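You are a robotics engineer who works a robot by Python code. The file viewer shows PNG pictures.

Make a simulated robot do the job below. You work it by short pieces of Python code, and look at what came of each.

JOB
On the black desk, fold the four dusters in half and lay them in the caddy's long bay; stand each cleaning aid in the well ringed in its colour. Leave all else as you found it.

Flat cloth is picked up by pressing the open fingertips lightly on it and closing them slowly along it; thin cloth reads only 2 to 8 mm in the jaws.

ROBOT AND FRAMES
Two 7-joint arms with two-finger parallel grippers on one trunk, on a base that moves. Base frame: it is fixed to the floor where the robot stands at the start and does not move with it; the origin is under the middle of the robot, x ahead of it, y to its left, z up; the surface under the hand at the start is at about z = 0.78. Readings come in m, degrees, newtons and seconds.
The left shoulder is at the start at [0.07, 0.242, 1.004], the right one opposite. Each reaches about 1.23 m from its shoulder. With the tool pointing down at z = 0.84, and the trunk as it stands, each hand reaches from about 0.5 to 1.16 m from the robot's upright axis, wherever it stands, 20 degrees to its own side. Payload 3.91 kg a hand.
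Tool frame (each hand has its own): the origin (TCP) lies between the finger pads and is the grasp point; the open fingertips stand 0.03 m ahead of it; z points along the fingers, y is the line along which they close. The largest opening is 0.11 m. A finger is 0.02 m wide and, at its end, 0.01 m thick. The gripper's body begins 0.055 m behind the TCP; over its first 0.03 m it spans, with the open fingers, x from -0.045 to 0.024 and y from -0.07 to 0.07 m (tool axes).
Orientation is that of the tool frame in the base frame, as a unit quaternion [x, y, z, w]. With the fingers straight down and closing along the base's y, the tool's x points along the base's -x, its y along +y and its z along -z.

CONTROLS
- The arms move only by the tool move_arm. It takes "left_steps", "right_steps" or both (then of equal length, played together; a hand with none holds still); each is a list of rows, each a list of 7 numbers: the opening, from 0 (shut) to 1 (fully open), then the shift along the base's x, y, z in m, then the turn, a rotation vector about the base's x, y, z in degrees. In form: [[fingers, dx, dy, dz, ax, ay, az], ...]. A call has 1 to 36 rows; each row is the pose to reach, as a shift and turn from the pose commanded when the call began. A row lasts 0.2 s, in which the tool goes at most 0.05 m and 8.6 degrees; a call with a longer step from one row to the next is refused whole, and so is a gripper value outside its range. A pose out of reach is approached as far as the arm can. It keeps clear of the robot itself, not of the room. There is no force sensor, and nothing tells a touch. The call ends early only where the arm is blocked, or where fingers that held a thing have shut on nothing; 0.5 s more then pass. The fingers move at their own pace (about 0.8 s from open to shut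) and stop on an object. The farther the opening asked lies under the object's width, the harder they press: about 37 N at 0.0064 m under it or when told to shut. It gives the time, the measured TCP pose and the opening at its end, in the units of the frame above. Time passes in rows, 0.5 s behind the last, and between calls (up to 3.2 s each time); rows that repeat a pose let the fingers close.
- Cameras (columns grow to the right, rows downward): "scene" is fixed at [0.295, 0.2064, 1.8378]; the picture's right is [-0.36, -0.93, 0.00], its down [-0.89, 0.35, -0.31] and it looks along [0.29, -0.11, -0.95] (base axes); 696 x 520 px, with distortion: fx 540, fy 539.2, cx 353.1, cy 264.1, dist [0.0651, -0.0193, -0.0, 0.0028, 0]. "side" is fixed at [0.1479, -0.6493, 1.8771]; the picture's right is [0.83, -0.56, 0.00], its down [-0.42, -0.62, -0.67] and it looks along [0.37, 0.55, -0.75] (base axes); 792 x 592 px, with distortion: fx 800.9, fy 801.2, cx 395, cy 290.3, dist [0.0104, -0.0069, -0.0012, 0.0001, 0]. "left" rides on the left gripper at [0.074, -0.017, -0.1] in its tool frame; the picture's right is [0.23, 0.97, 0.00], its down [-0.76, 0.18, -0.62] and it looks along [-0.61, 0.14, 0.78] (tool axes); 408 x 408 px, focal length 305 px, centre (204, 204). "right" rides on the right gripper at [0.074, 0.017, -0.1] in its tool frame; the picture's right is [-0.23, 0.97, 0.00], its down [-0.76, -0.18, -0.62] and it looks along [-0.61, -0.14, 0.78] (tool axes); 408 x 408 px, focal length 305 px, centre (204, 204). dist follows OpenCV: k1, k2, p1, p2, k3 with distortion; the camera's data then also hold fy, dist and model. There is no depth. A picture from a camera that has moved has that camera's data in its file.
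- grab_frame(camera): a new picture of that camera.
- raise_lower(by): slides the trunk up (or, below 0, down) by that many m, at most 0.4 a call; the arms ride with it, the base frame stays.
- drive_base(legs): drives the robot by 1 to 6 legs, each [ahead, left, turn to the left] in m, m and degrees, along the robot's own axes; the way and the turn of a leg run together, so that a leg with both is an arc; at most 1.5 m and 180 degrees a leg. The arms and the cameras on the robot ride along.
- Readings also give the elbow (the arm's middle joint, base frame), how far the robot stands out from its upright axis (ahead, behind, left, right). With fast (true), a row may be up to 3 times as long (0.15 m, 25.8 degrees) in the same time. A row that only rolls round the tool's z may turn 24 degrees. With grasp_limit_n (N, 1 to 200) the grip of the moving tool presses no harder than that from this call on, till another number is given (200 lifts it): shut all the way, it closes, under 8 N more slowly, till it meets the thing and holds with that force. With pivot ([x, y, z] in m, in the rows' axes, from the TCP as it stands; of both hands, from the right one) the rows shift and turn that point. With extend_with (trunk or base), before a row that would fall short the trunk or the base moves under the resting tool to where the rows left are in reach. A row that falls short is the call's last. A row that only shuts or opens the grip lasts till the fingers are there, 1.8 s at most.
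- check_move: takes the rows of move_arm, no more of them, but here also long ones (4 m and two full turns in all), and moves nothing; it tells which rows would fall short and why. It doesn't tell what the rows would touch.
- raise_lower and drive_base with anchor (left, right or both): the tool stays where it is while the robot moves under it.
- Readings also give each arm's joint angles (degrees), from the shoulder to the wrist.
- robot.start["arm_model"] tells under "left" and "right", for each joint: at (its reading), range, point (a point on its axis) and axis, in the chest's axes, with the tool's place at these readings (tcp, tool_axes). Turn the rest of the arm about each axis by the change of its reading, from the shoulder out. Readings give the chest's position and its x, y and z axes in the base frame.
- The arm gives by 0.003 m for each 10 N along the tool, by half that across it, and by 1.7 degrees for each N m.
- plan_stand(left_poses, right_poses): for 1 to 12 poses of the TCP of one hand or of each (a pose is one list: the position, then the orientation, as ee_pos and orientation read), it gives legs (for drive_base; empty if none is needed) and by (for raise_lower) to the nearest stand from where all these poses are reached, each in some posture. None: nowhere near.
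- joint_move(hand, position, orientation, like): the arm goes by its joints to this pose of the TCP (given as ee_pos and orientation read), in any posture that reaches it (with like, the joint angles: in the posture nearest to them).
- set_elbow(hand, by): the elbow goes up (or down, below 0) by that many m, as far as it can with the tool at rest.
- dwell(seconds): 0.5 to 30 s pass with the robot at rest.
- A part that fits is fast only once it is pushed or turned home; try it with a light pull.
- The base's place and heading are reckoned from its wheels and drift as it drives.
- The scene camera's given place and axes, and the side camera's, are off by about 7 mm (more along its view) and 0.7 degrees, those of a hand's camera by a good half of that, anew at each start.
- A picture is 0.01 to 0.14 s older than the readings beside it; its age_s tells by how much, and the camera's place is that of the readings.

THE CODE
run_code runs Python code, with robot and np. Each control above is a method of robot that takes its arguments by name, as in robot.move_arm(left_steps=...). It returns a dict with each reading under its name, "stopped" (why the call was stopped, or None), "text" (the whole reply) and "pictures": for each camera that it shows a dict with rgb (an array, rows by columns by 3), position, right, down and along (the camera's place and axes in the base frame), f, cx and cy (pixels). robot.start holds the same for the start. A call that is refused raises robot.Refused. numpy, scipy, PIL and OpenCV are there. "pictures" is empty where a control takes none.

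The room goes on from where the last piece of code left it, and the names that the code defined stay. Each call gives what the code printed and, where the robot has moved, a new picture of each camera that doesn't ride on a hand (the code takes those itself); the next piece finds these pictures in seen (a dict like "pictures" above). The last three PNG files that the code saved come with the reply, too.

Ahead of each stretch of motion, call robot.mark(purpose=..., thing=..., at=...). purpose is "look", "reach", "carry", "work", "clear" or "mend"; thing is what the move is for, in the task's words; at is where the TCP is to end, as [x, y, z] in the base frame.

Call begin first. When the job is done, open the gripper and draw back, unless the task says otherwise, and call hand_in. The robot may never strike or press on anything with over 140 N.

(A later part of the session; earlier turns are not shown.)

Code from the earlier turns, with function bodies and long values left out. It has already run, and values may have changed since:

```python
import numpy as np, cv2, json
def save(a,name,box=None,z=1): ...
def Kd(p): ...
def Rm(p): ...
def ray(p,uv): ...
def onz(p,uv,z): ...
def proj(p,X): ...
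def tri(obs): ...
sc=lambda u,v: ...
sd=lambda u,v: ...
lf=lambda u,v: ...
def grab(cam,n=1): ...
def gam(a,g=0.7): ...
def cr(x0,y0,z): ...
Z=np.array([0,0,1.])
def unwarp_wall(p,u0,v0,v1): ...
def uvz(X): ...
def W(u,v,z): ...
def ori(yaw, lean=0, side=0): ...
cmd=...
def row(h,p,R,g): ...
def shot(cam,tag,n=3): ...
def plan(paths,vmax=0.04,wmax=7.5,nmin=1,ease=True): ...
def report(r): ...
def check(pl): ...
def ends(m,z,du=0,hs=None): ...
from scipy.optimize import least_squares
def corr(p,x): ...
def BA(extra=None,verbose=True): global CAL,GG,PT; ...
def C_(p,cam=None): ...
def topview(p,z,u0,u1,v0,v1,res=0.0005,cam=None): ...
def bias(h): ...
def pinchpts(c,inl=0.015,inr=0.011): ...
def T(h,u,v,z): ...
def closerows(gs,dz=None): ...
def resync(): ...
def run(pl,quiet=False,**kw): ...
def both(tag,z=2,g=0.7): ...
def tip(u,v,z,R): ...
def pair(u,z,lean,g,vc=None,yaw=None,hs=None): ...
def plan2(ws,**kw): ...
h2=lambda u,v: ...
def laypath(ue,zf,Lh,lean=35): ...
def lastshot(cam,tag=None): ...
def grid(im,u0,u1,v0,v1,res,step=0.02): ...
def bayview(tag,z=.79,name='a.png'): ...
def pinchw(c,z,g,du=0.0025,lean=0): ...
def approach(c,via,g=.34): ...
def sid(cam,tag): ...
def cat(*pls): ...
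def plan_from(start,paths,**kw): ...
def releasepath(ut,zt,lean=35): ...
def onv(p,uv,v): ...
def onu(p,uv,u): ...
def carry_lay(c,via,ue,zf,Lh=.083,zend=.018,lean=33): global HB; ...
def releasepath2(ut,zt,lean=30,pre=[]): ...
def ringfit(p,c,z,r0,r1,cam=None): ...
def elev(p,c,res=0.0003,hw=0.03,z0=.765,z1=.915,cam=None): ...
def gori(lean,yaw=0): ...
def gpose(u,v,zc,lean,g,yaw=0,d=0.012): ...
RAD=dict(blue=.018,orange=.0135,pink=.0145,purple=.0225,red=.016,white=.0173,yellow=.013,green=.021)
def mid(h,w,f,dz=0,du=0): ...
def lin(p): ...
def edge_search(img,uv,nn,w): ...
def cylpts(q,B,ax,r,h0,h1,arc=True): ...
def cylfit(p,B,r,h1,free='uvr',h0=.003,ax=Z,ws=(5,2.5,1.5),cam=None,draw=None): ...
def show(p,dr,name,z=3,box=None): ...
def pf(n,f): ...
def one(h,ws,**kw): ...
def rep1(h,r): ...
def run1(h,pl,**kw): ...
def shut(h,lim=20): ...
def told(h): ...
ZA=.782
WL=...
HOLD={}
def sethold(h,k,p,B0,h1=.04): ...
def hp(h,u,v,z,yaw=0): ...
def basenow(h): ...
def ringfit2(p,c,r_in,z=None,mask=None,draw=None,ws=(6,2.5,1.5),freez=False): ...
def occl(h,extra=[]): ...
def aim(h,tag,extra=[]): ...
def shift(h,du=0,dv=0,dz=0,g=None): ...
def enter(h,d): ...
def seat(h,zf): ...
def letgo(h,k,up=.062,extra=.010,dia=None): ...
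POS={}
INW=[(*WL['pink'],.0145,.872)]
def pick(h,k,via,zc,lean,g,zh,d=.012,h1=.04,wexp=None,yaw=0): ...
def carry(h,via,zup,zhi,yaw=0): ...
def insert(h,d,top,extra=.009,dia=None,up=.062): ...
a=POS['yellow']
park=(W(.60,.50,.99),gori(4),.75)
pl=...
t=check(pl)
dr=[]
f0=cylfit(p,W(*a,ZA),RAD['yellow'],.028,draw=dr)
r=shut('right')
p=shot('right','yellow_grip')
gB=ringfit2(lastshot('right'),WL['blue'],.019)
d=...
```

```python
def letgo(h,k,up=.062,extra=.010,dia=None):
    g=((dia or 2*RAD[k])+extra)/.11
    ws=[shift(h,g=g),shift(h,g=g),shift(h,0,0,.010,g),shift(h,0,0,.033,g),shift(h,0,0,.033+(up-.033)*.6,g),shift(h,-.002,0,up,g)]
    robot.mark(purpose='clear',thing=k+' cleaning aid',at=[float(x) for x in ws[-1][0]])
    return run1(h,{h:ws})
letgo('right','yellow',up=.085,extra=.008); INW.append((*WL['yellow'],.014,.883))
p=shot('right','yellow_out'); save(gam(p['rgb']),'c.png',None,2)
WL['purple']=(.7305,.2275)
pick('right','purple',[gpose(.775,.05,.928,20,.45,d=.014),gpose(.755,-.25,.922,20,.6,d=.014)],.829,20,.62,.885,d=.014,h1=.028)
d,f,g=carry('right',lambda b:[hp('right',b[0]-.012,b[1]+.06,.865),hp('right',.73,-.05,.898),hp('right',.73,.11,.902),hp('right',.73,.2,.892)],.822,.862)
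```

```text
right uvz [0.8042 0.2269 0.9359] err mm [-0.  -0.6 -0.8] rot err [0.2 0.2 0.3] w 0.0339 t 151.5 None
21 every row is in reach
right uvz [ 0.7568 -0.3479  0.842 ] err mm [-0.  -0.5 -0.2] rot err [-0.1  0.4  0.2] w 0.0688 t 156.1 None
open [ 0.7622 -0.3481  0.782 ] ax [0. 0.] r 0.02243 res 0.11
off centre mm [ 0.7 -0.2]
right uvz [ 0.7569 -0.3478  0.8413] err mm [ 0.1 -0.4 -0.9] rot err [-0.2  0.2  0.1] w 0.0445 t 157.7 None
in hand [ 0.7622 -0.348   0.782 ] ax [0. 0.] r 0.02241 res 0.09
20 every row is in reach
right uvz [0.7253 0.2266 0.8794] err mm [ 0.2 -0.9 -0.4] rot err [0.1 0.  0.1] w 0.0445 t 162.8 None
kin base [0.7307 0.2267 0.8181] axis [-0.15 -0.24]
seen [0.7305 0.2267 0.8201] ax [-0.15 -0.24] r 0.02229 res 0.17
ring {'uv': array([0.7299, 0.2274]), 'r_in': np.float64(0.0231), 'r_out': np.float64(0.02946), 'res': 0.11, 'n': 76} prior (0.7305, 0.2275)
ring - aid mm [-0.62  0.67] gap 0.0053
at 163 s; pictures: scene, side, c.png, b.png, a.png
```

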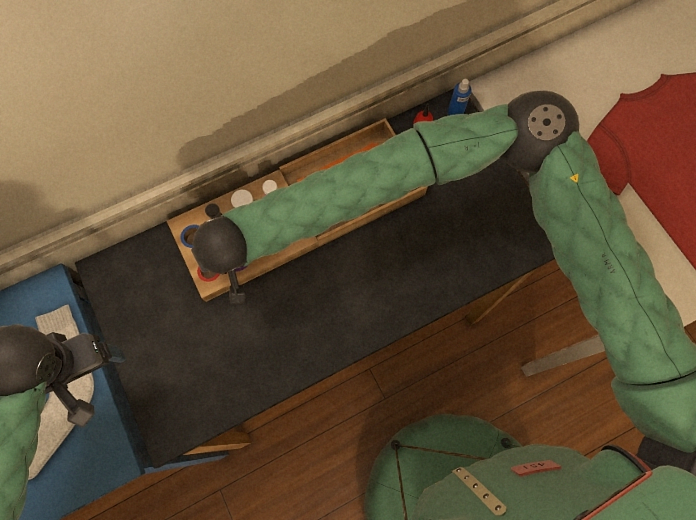

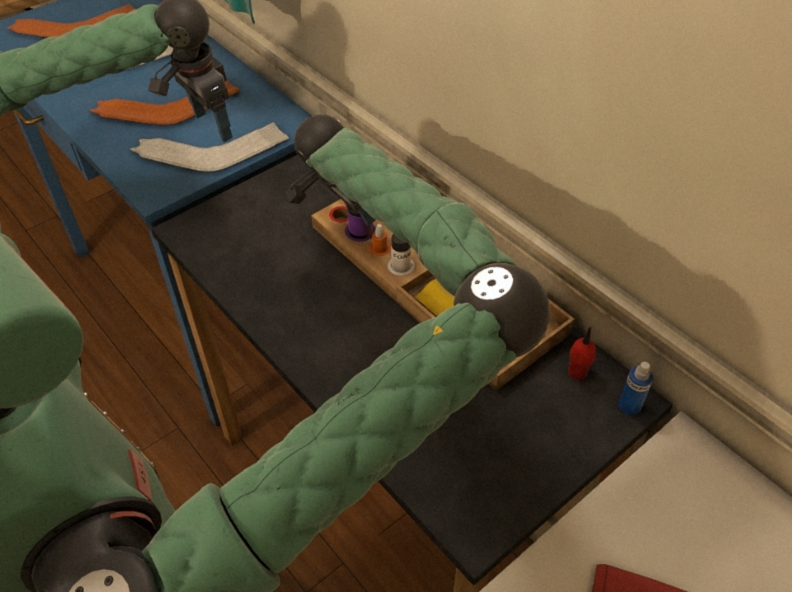

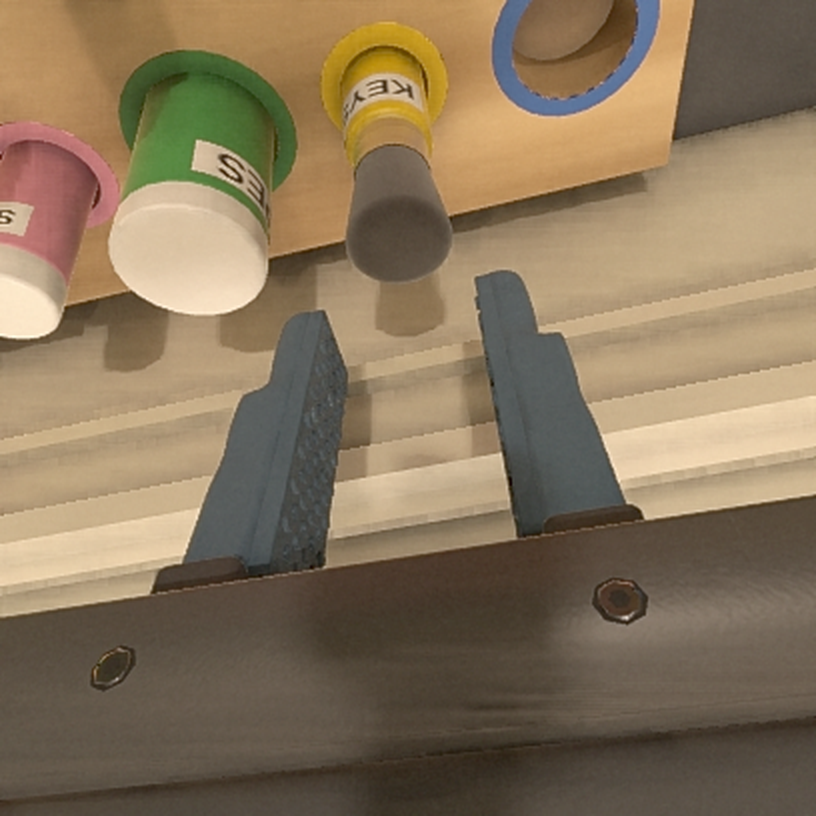

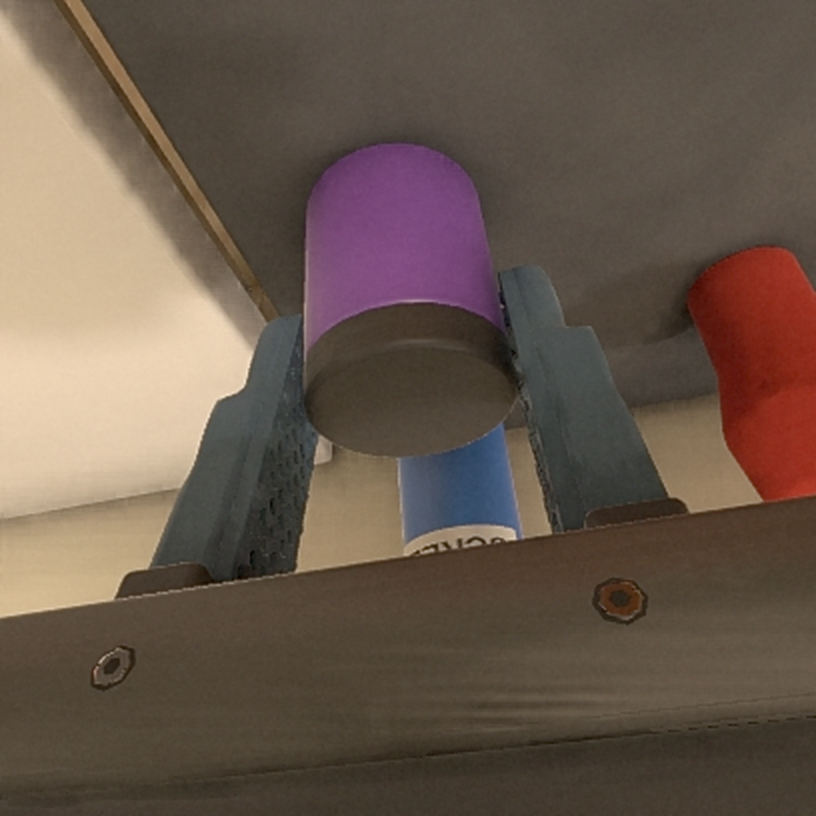

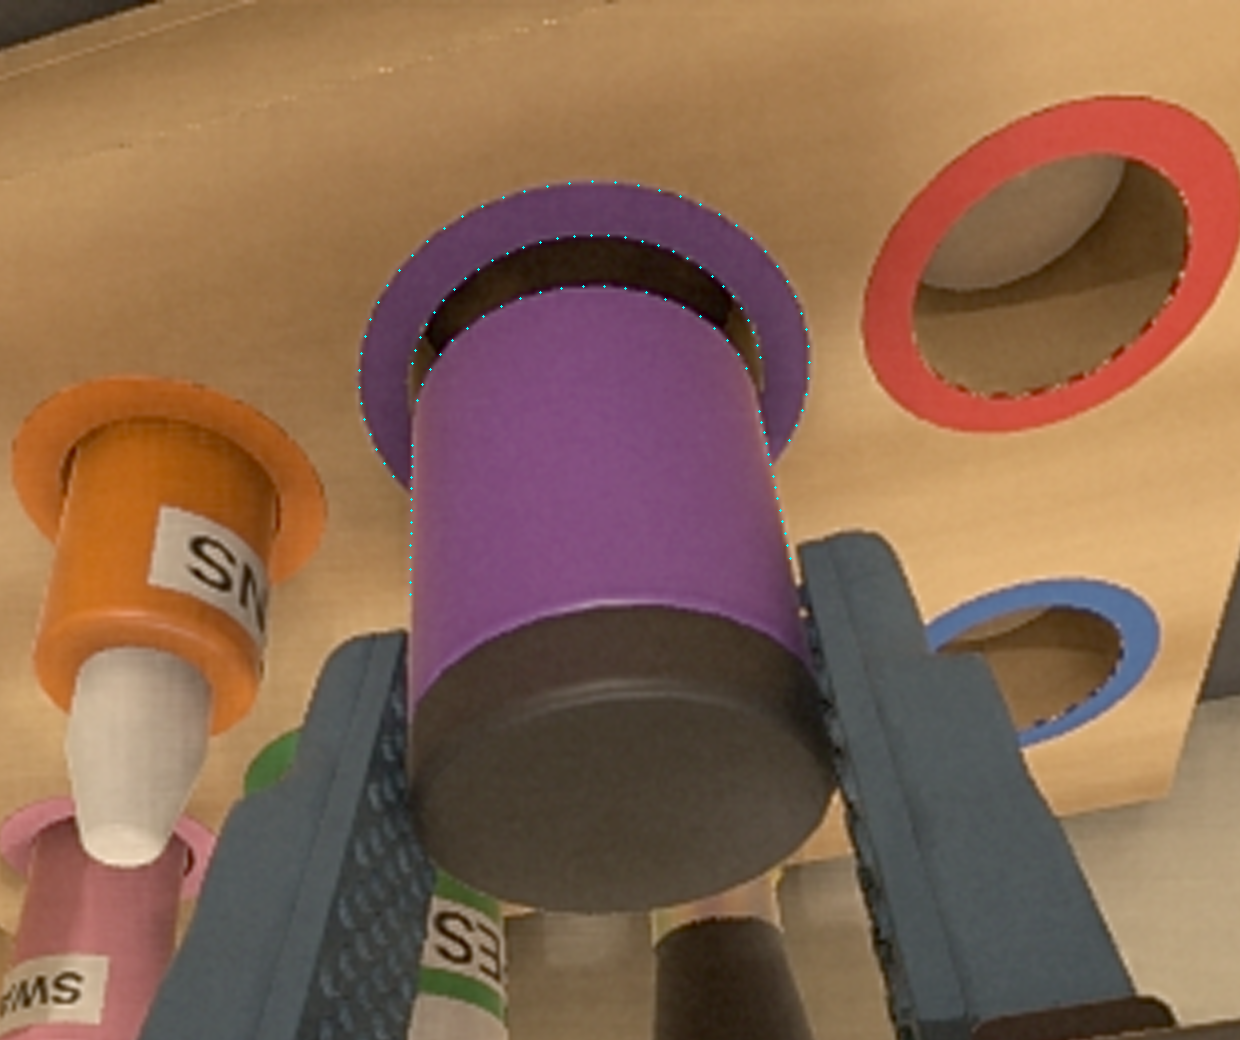

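```python
gR=ringfit2(lastshot('right'),WL['red'],.017); print(gR)
insert('right',d,.848,extra=.008,up=.08)
WL['blue']=(.8117,.2877); POS['blue']=np.array([.8329,-.3474])
pick('right','blue',[gpose(.74,.06,.932,20,.5),gpose(.795,-.24,.942,21,.53)],.842,22,.53,.917,h1=.04)
d,f,g=carry('right',lambda b:[hp('right',b[0]-.03,b[1]+.015,.862),hp('right',.755,-.24,.892),hp('right',.76,0.0,.903),hp('right',.795,.18,.904),hp('right',.81,.265,.898)],.825,.872)
```

```text
{'uv': array([0.7295, 0.2869]), 'r_in': np.float64(0.01678), 'r_out': np.float64(0.0231), 'res': 0.12, 'n': 144}
right uvz [0.725  0.2273 0.8682] err mm [ 0.6 -0.9 -0.8] rot err [0.1 0.  0.1] w 0.0445 t 163.7 None
base z 0.8069134089412305 held back mm -0.4
right uvz [0.7247 0.227  0.8493] err mm [ 0.3 -1.2 -0.3] rot err [0.1 0.  0.1] w 0.0445 t 164.8 None
base z 0.7880134089412306 held back mm 0.5
right uvz [0.7229 0.2276 0.9287] err mm [ 0.5 -0.6 -0.9] rot err [0.1 0.1 0.1] w 0.0534 t 166.7 None
23 every row is in reach
right uvz [ 0.8283 -0.3486  0.853 ] err mm [-0.1 -1.2 -0.1] rot err [-0.   0.2 -0. ] w 0.0566 t 171.8 None
open [ 0.8331 -0.3476  0.782 ] ax [0. 0.] r 0.01797 res 0.1
off centre mm [0.3 1. ]
right uvz [ 0.829  -0.3481  0.8529] err mm [ 0.6 -0.7 -0.2] rot err [-0.   0.3  0.1] w 0.0352 t 173.3 None
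in hand [ 0.8334 -0.3479  0.782 ] ax [0. 0.] r 0.01797 res 0.1
23 every row is in reach
right uvz [0.8069 0.2866 0.8909] err mm [-0.  -0.9 -0.5] rot err [-0.   0.2 -0. ] w 0.0352 t 179.1 None
kin base [0.8114 0.2868 0.818 ] axis [-0.11 -0.02]
seen [0.8109 0.2867 0.82  ] ax [-0.11 -0.02] r 0.0177 res 0.17
ring {'uv': array([0.8116, 0.2879]), 'r_in': np.float64(0.01864), 'r_out': np.float64(0.02502), 'res': 0.1, 'n': 78} prior (0.8117, 0.2877)
ring - aid mm [0.7  1.23] gap 0.0052
at 179 s; pictures: scene, side, c.png, b.png, a.png
```

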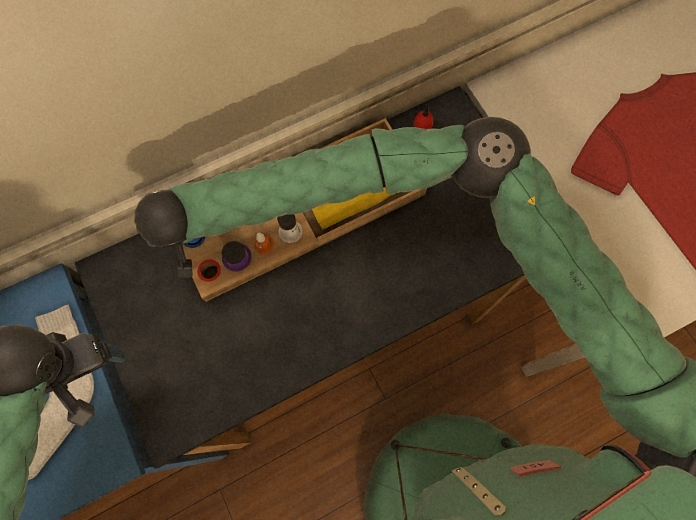

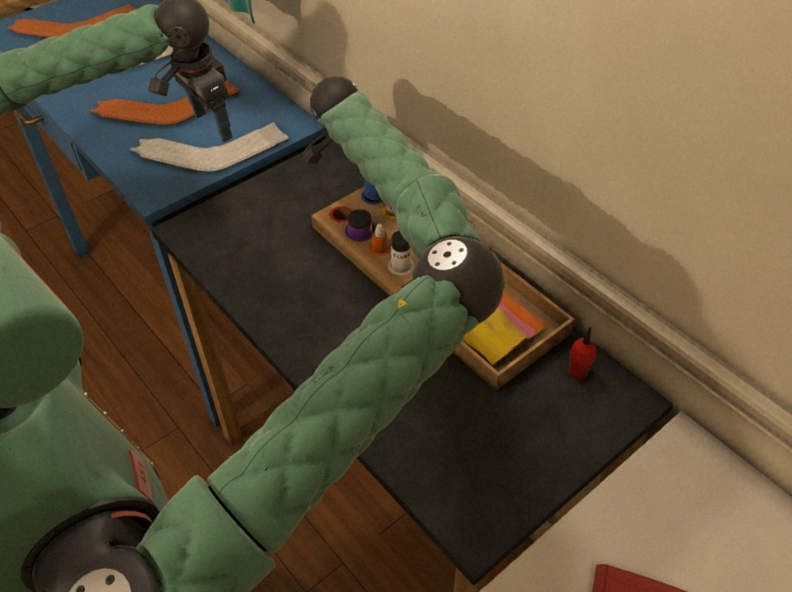

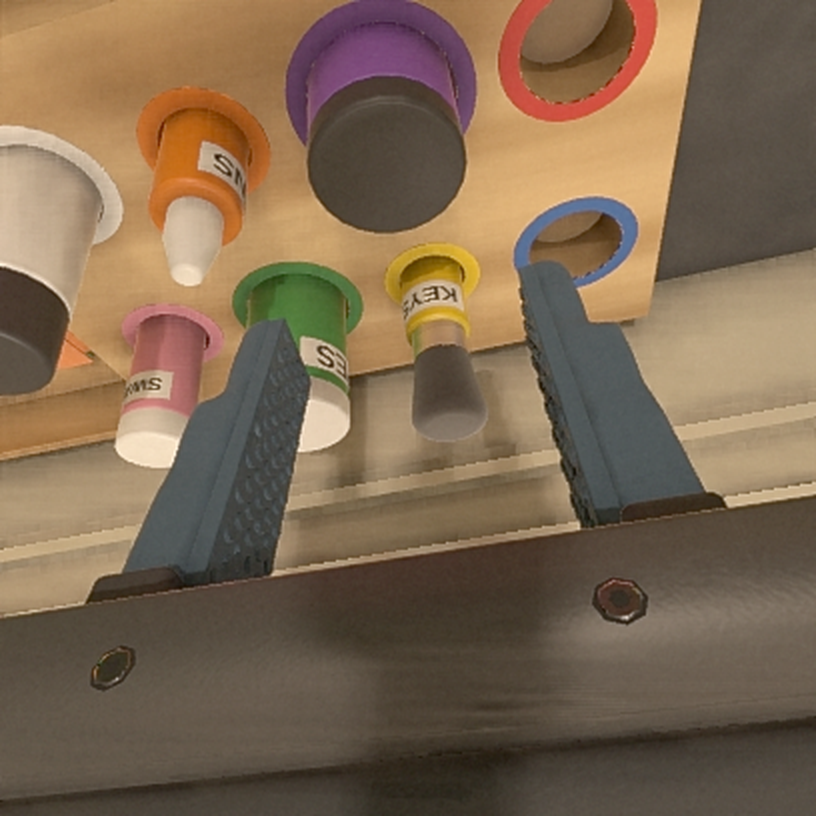

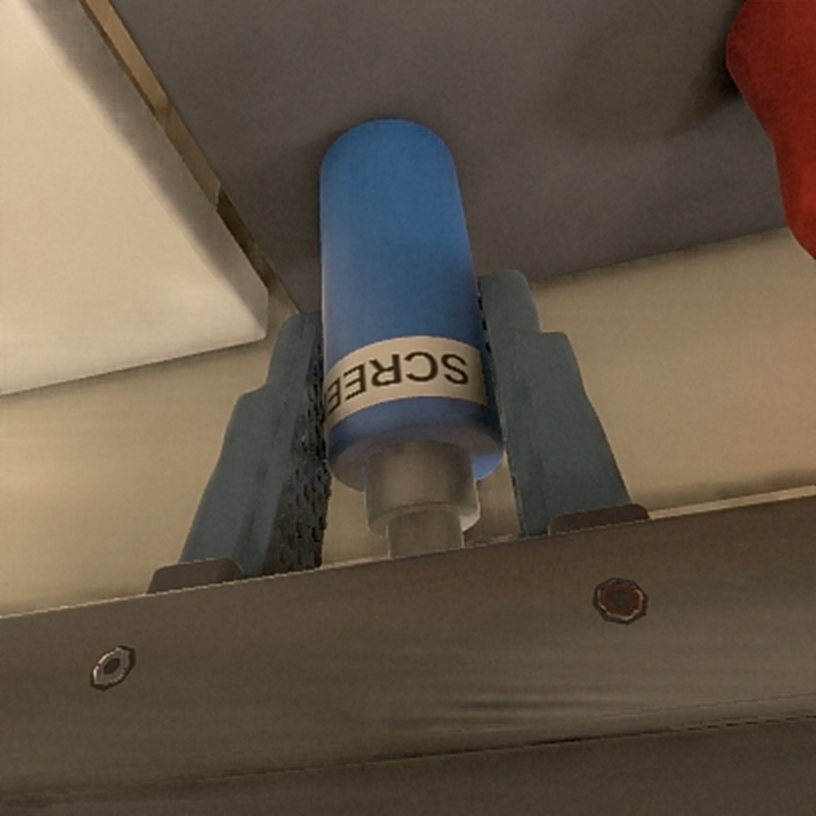

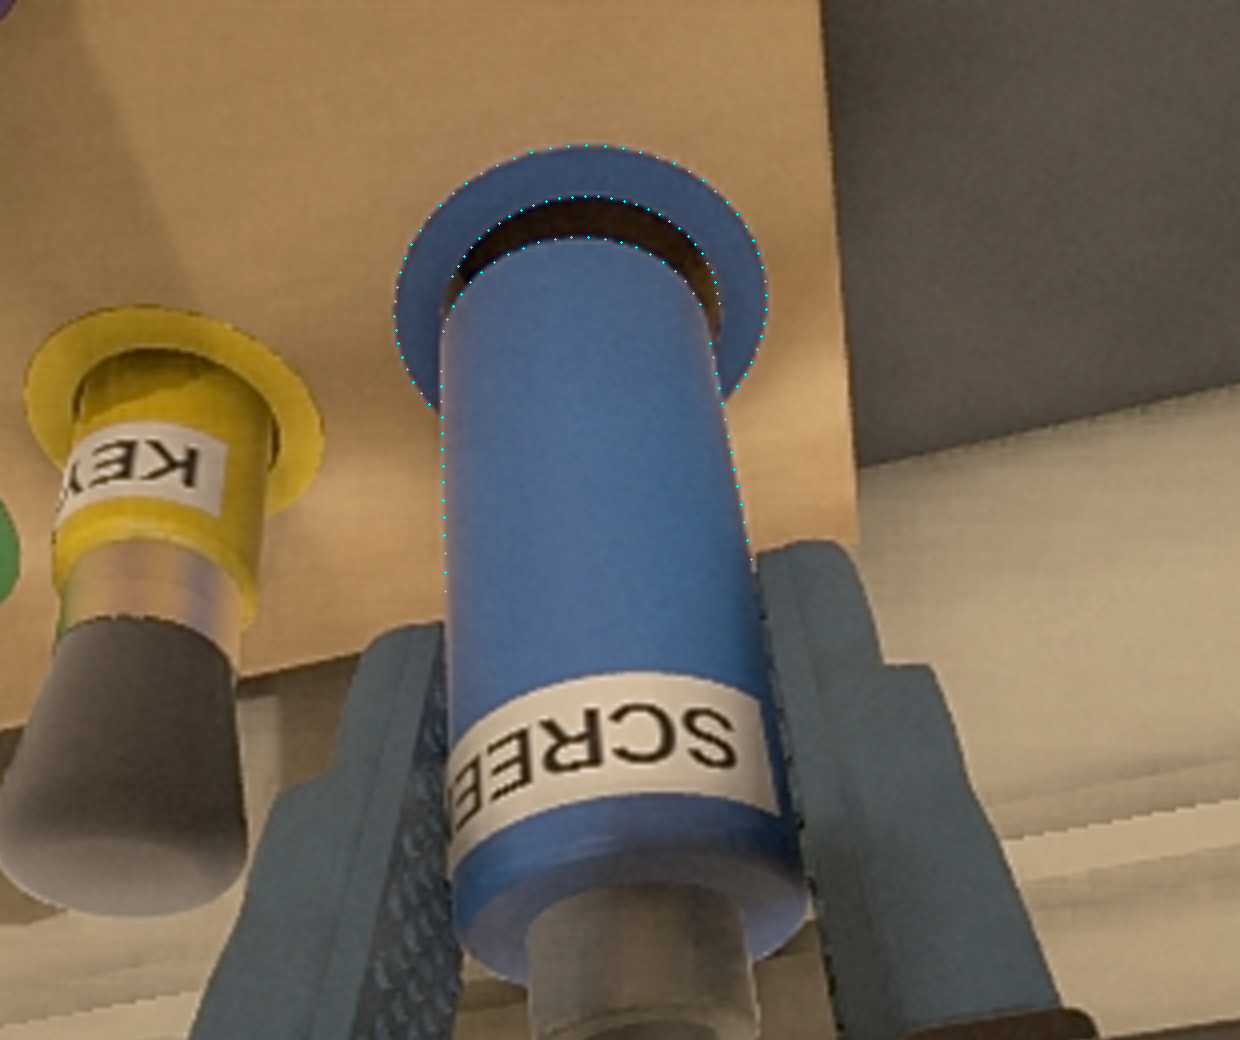

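```python
insert('right',np.array([.0005,.0012]),.898,extra=.009,up=.085)
WL['red']=(.7298,.2872); POS['red']=np.array([.8172,-.2488])
pick('right','red',[gpose(.80,.1,.94,21,.5,d=.016),gpose(.812,-.17,.94,20,.55,d=.016)],.833,20,.55,.922,d=.016,h1=.022,wexp=.039)
```

```text
right uvz [0.8077 0.2885 0.8803] err mm [ 0.3 -0.3 -0.4] rot err [-0.   0.2 -0. ] w 0.0352 t 179.9 None
base z 0.8074089072739106 held back mm 0.1
right uvz [0.8077 0.2881 0.8609] err mm [ 0.3 -0.6  0.1] rot err [-0.   0.2 -0. ] w 0.0352 t 180.9 None
base z 0.7880089072739105 held back mm 0.5
right uvz [0.8058 0.2877 0.9451] err mm [ 0.4 -1.  -0.7] rot err [-0.1  0.3  0. ] w 0.0451 t 182.9 None
20 every row is in reach
right uvz [ 0.8117 -0.2505  0.8476] err mm [-0.1 -1.7 -0.4] rot err [ 0.1  0.1 -0.2] w 0.0605 t 187.3 None
open [ 0.8178 -0.2491  0.782 ] ax [0. 0.] r 0.016 res 0.09
off centre mm [0.7 1.4]
right uvz [ 0.8116 -0.2494  0.8482] err mm [-0.2 -0.6  0.2] rot err [-0.   0.1 -0.1] w 0.0288 t 189.9 None
in hand [ 0.8179 -0.2485  0.782 ] ax [0. 0.] r 0.01498 res 0.56
Traceback (most recent call last):
  File "code52", line 4, in <module>
    pick('right','red',[gpose(.80,.1,.94,21,.5,d=.016),gpose(.812,-.17,.94,20,.55,d=.016)],.833,20,.55,.922,d=.016,h1=.022,wexp=.039)
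    ~~~~^^^^^^^^^^^^^^^^^^^^^^^^^^^^^^^^^^^^^^^^^^^^^^^^^^^^^^^^^^^^^^^^^^^^^^^^^^^^^^^^^^^^^^^^^^^^^^^^^^^^^^^^^^^^^^^^^^^^^^^^^^^^^
  File "code45", line 13, in pick
    assert abs(r[h+'_width']-(wexp or 2*RAD[k]))<.003
           ^^^^^^^^^^^^^^^^^^^^^^^^^^^^^^^^^^^^^^^^^^
AssertionError
at 190 s; pictures: scene, side, c.png, b.png
```

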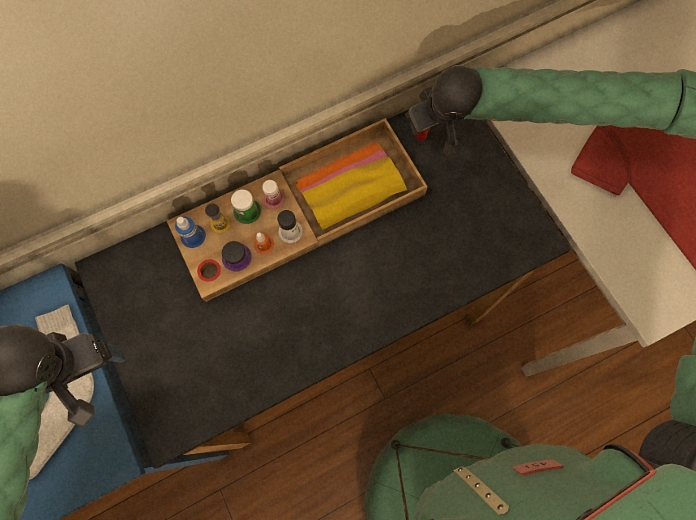

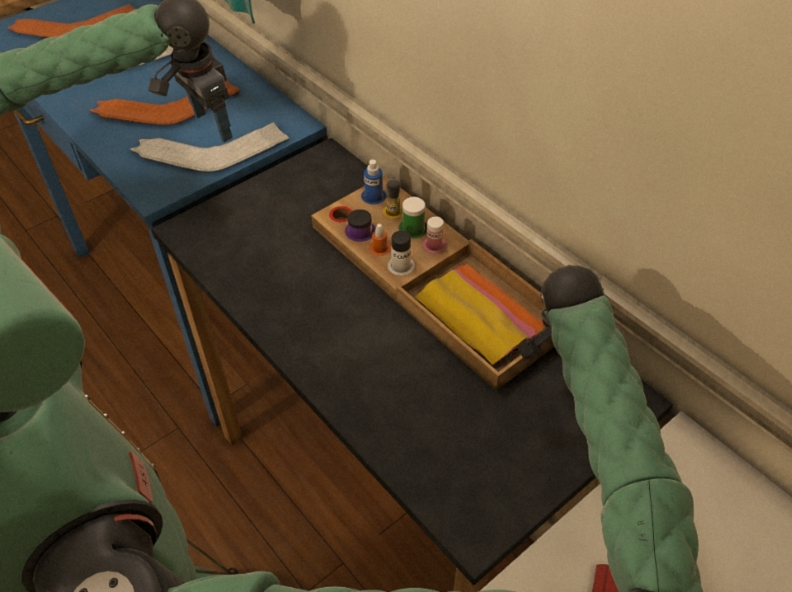

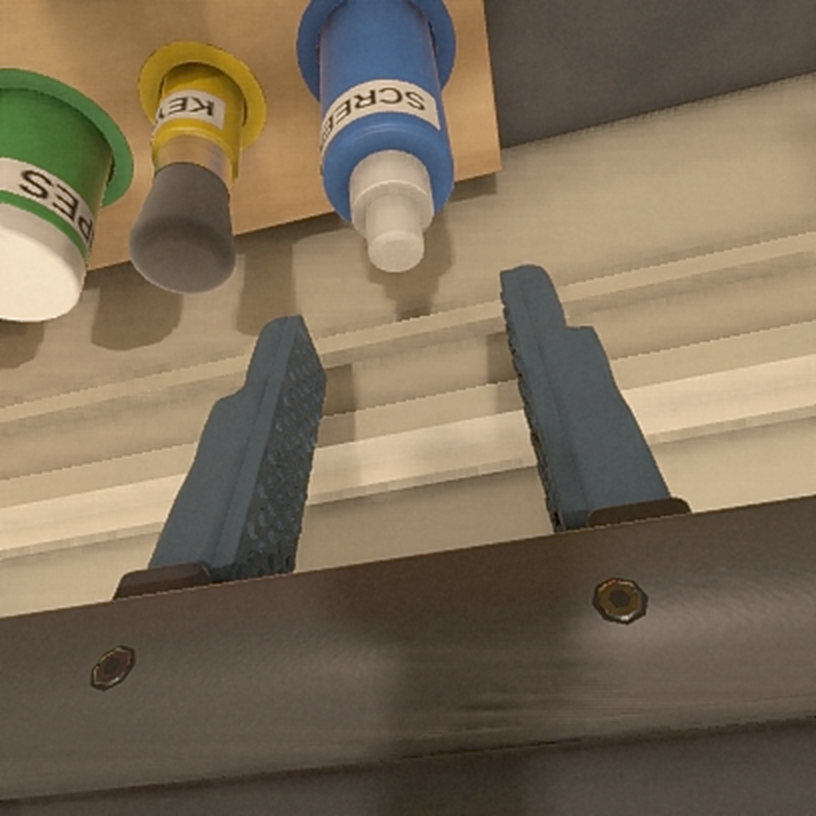

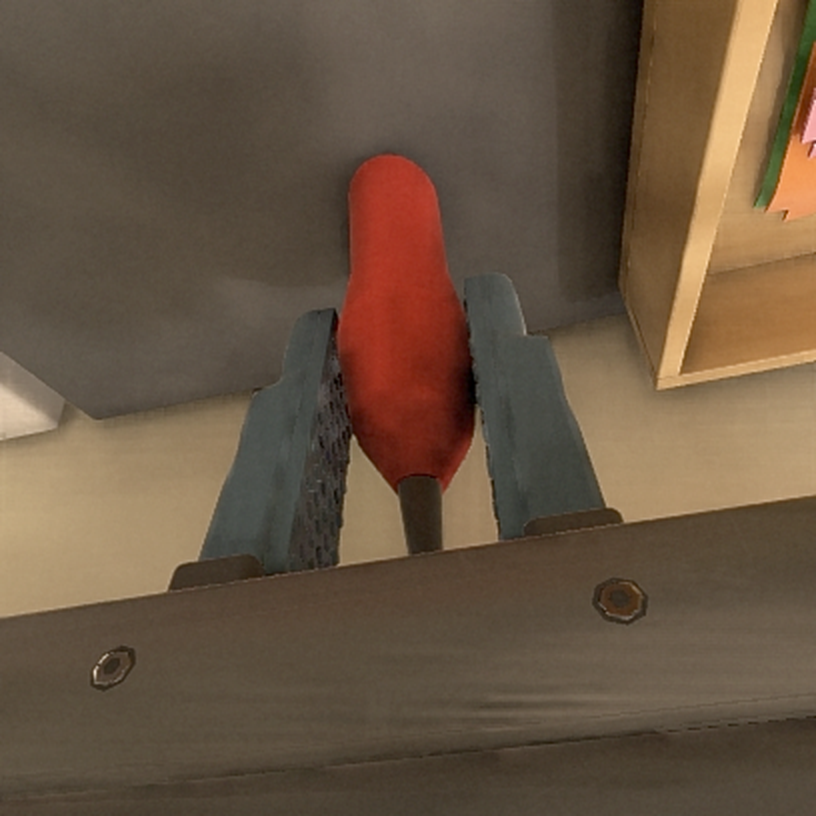

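```python
p0=lastshot('right','red_down'); p1=lastshot('right','red_grip')
r=run1('right',{'right':[shift('right'),shift('right')]},grasp_limit_n=6)
p2=shot('right','red_soft')
save(np.hstack([gam(p['rgb'])[50:300,120:300] for p in(p0,p1,p2)]),'a.png',None,3)
```

```text
right uvz [ 0.8117 -0.2502  0.8479] err mm [-0.  -1.4 -0.1] rot err [ 0.1  0.1 -0.2] w 0.0307 t 190.8 None
at 191 s; pictures: scene, side, a.png
```

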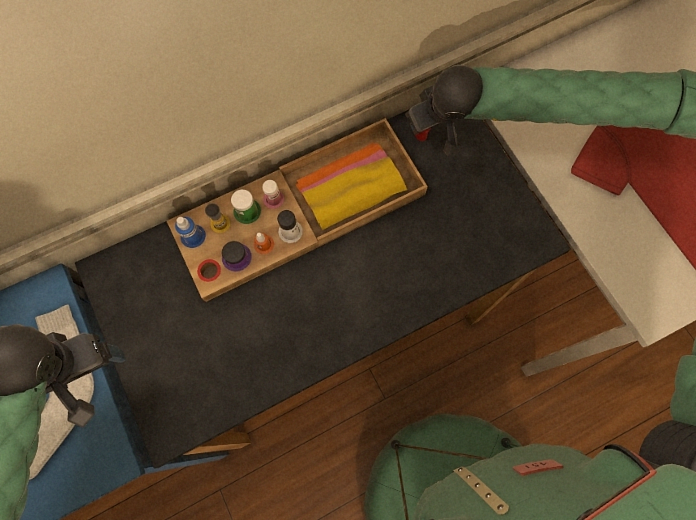

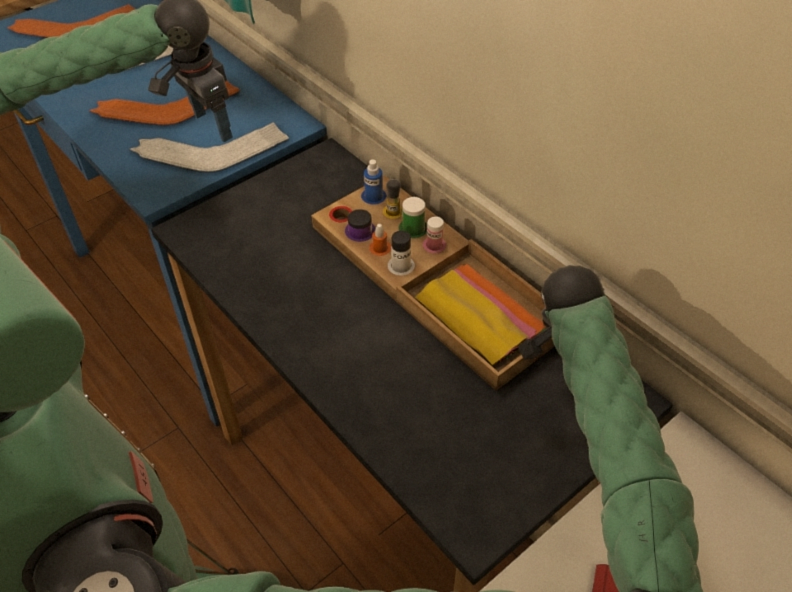

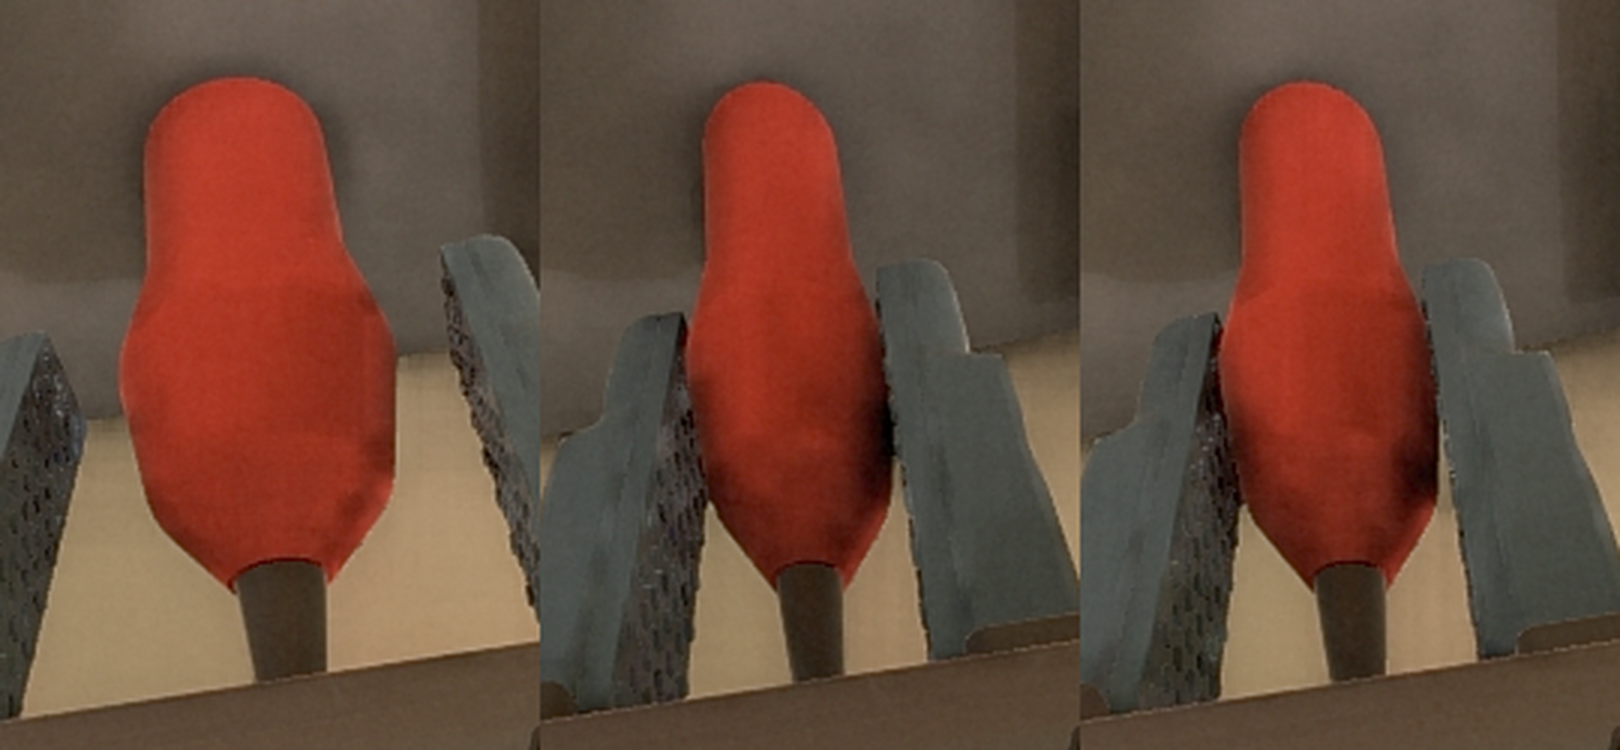

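```python
def ellfit(p,B,ax,ey,r=.016,h1=.022,s0=.77,draw=None,tilt=False):
    q=C_(p); img=lin(p)
    def pts_(v_):
        Bc=B+W(v_[0],v_[1],0); s_=s0+v_[2]*50; M=np.eye(3)+(s_-1)*np.outer(ey,ey); Mi=np.linalg.inv(M)
        d=Mi@(q['position']-Bc); dp=d-ax*(d@ax); Dd=np.linalg.norm(dp); e1=dp/Dd; e2=np.cross(ax,e1); al=np.arccos(r/Dd); P=[];Q=[]
        for sg in(1,-1):
            n=np.cos(al)*e1+sg*np.sin(al)*e2
            for h in np.linspace(.003,h1,14): P.append(r*n+h*ax); Q.append(r*n+(h+1e-4)*ax)
        for a in np.linspace(-al*.85,al*.85,22): P.append(r*(np.cos(a)*e1+np.sin(a)*e2)); Q.append(r*(np.cos(a+.01)*e1+np.sin(a+.01)*e2))
        a=proj(q,Bc+np.array(P)@M); t=proj(q,Bc+np.array(Q)@M)-a; t/=np.linalg.norm(t,axis=1)[:,None]; return a,np.c_[-t[:,1],t[:,0]]
    vec=np.zeros(3)
    for w in(5,2.5,1.5):
        a,n=pts_(vec); t,st=edge_search(img,a,n,w); E=a+t[:,None]*n
        o=least_squares(lambda v_:((pts_(v_)[0]-E)*n).sum(1),vec,loss='cauchy',f_scale=.3,x_scale=1e-3); vec=o.x
    if draw is not None: draw.append((pts_(vec)[0],E))
    Bc=B+W(vec[0],vec[1],0); return dict(B=Bc,uvz=uvz(Bc),s=s0+vec[2]*50,res=float(np.median(np.abs(o.fun))))
pt,Rt=told('right'); fe=ellfit(p2,W(.8178,-.2495,ZA),Z,Rt.apply([0,1,0])); print(fe)
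assert fe['res']<.25
HOLD['right']=dict(k='red',o=Rt.inv().apply(fe['B']-.002*Z-pt),ax=Rt.inv().apply(Z),R=cmd['right'][1],h1=.022)
u,v=WL['red']; b=uvz(basenow('right')[0]); h='right'
pl=one(h,[hp(h,b[0],b[1],.828),hp(h,b[0]-.022,b[1]+.05,.866),hp(h,.745,-.02,.899,22),hp(h,.732,.12,.903,43),hp(h,.73,.24,.89,57),hp(h,u,v,.858,60),hp(h,u,v,.8185,60)],vmax=.03)
t=check(pl); print(len(pl[h]),t); assert 'every row' in t
robot.mark(purpose='carry',thing='red cleaning aid',at=[float(x) for x in hp(h,u,v,.788,60)[0]])
r=run1(h,pl)
p=shot(h,'red_aim'); B,A=basenow(h); dr=[]
f=ellfit(p,B+.002*A,A,told(h)[1].apply([0,1,0]),draw=dr); print('kin',uvz(B),f)
g=ringfit2(p,WL['red'],.017,mask=occl(h,INW),draw=dr,ws=(4,2.5,1.5)); print(g); d=g['uv']-f['uvz'][:2]; print('ring - aid mm',d*1000)
show(p,dr,'a.png',4,(50,0,360,290))
save(np.hstack([gam(x['rgb'])[50:300,120:300] for x in(p2,p)]),'b.png',None,3)
```

```text
{'B': array([ 0.8398, -0.1627,  0.782 ]), 'uvz': array([ 0.8182, -0.2496,  0.782 ]), 's': np.float64(0.7812555386756146), 'res': 0.09818709589334117}
23 every row is in reach
right uvz [0.7273 0.2804 0.8861] err mm [ 0.4 -0.9 -0.3] rot err [-0.   0.5  0.3] w 0.0317 t 195.8 None
kin [0.7296 0.2864 0.8182] {'B': array([0.6957, 0.3614, 0.8202]), 'uvz': array([0.7297, 0.2867, 0.8202]), 's': np.float64(0.7838109200792811), 'res': 0.17351453414261736}
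{'uv': array([0.7295, 0.288 ]), 'r_in': np.float64(0.01674), 'r_out': np.float64(0.02311), 'res': 0.1, 'n': 76}
ring - aid mm [-0.1544  1.2725]
at 196 s; pictures: scene, side, a.png, b.png
```

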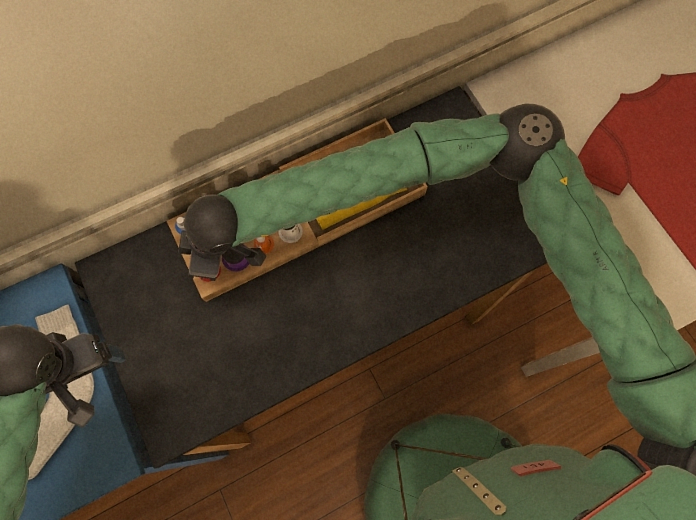

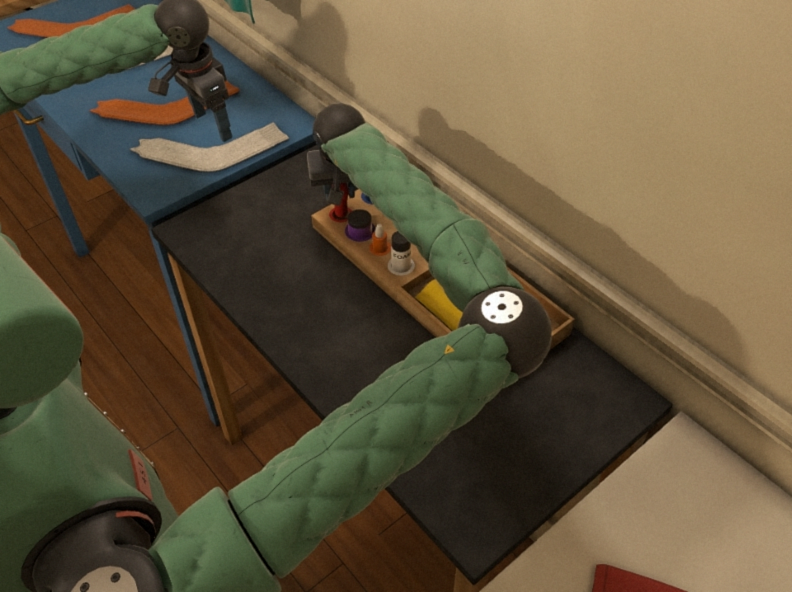

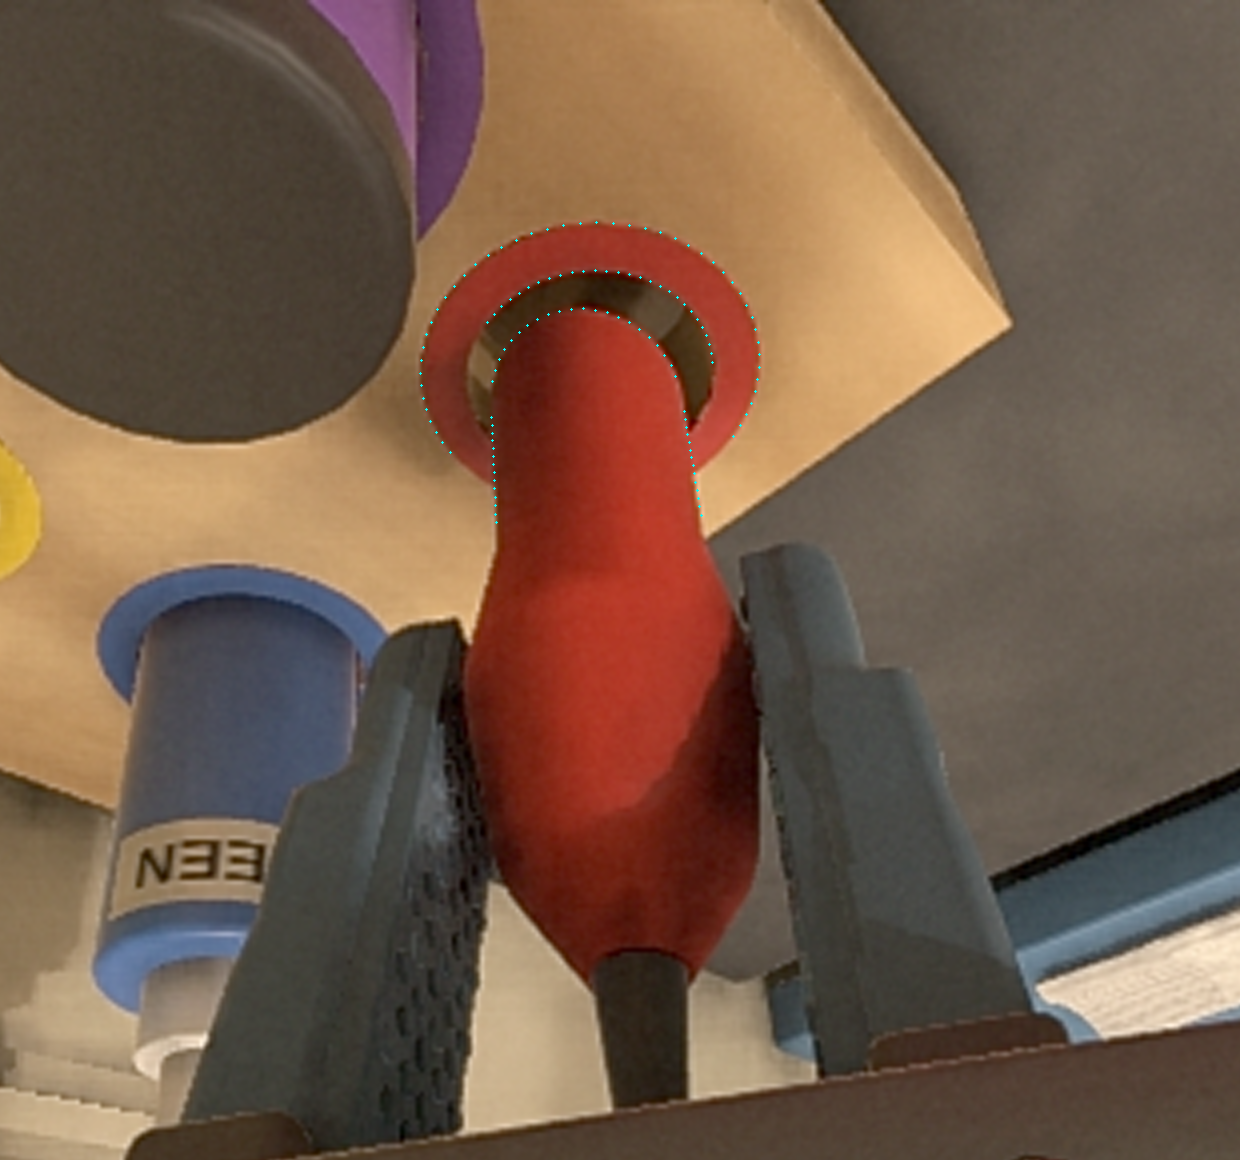

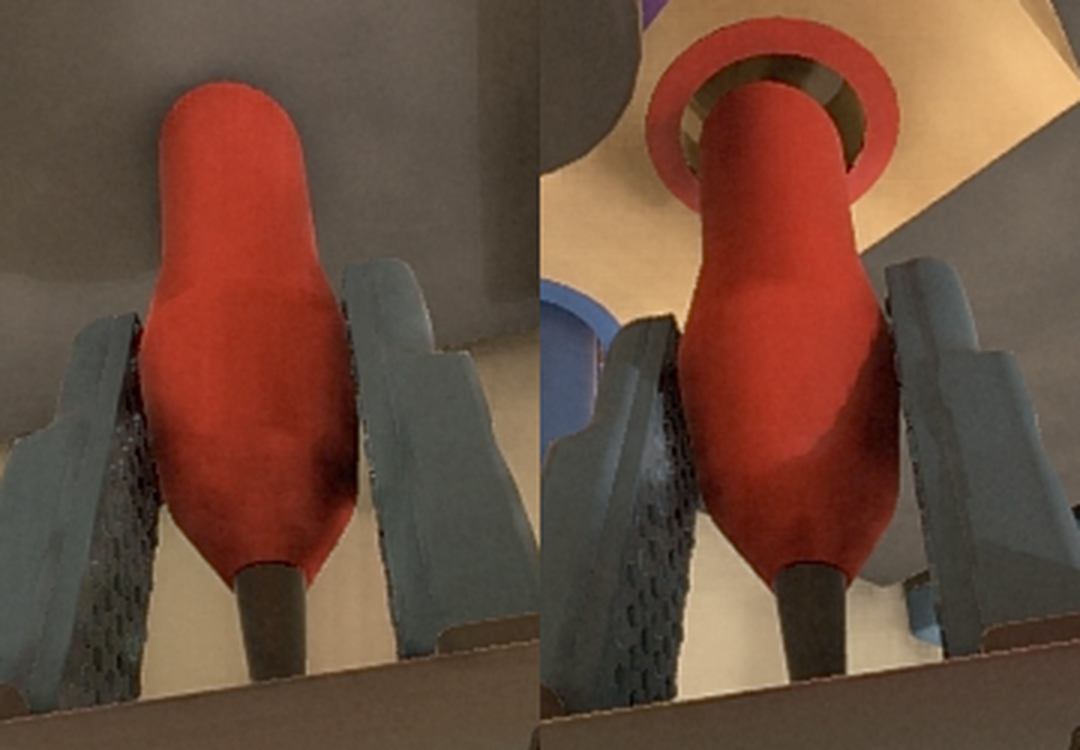

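```python
def nozzle(p):
    a=p['rgb'].astype(float); red=(a[...,0]-a[...,1])/(a[...,0]+a[...,1]+1)
    col=red[215:260,206:215].mean(1); j=np.argmin(np.diff(col)); return 215+j
n0=nozzle(lastshot('right','red_aim'))
e=enter('right',np.array([-.00015,.0012])); p=shot('right','red_enter'); n1=nozzle(p); print(n0,n1)
save(gam(p['rgb']),'b.png',(50,0,360,290),3)
assert e<.0015 and abs(n1-n0)<=1
e=seat('right',.7875); p=shot('right','red_in'); print(nozzle(p)); save(gam(p['rgb']),'a.png',(50,0,360,290),3)
```

```text
right uvz [0.727  0.2813 0.8751] err mm [ 0.3 -1.1 -0.4] rot err [-0.   0.5  0.1] w 0.0317 t 197.0 None
base z 0.8071870144635976 held back mm -0.1
237 237
right uvz [0.7273 0.2813 0.8559] err mm [ 0.6 -1.1  0.1] rot err [-0.   0.5  0.1] w 0.0317 t 198.2 None
base z 0.7879870144635976 held back mm 0.5
237
at 198 s; pictures: scene, side, b.png, a.png
```

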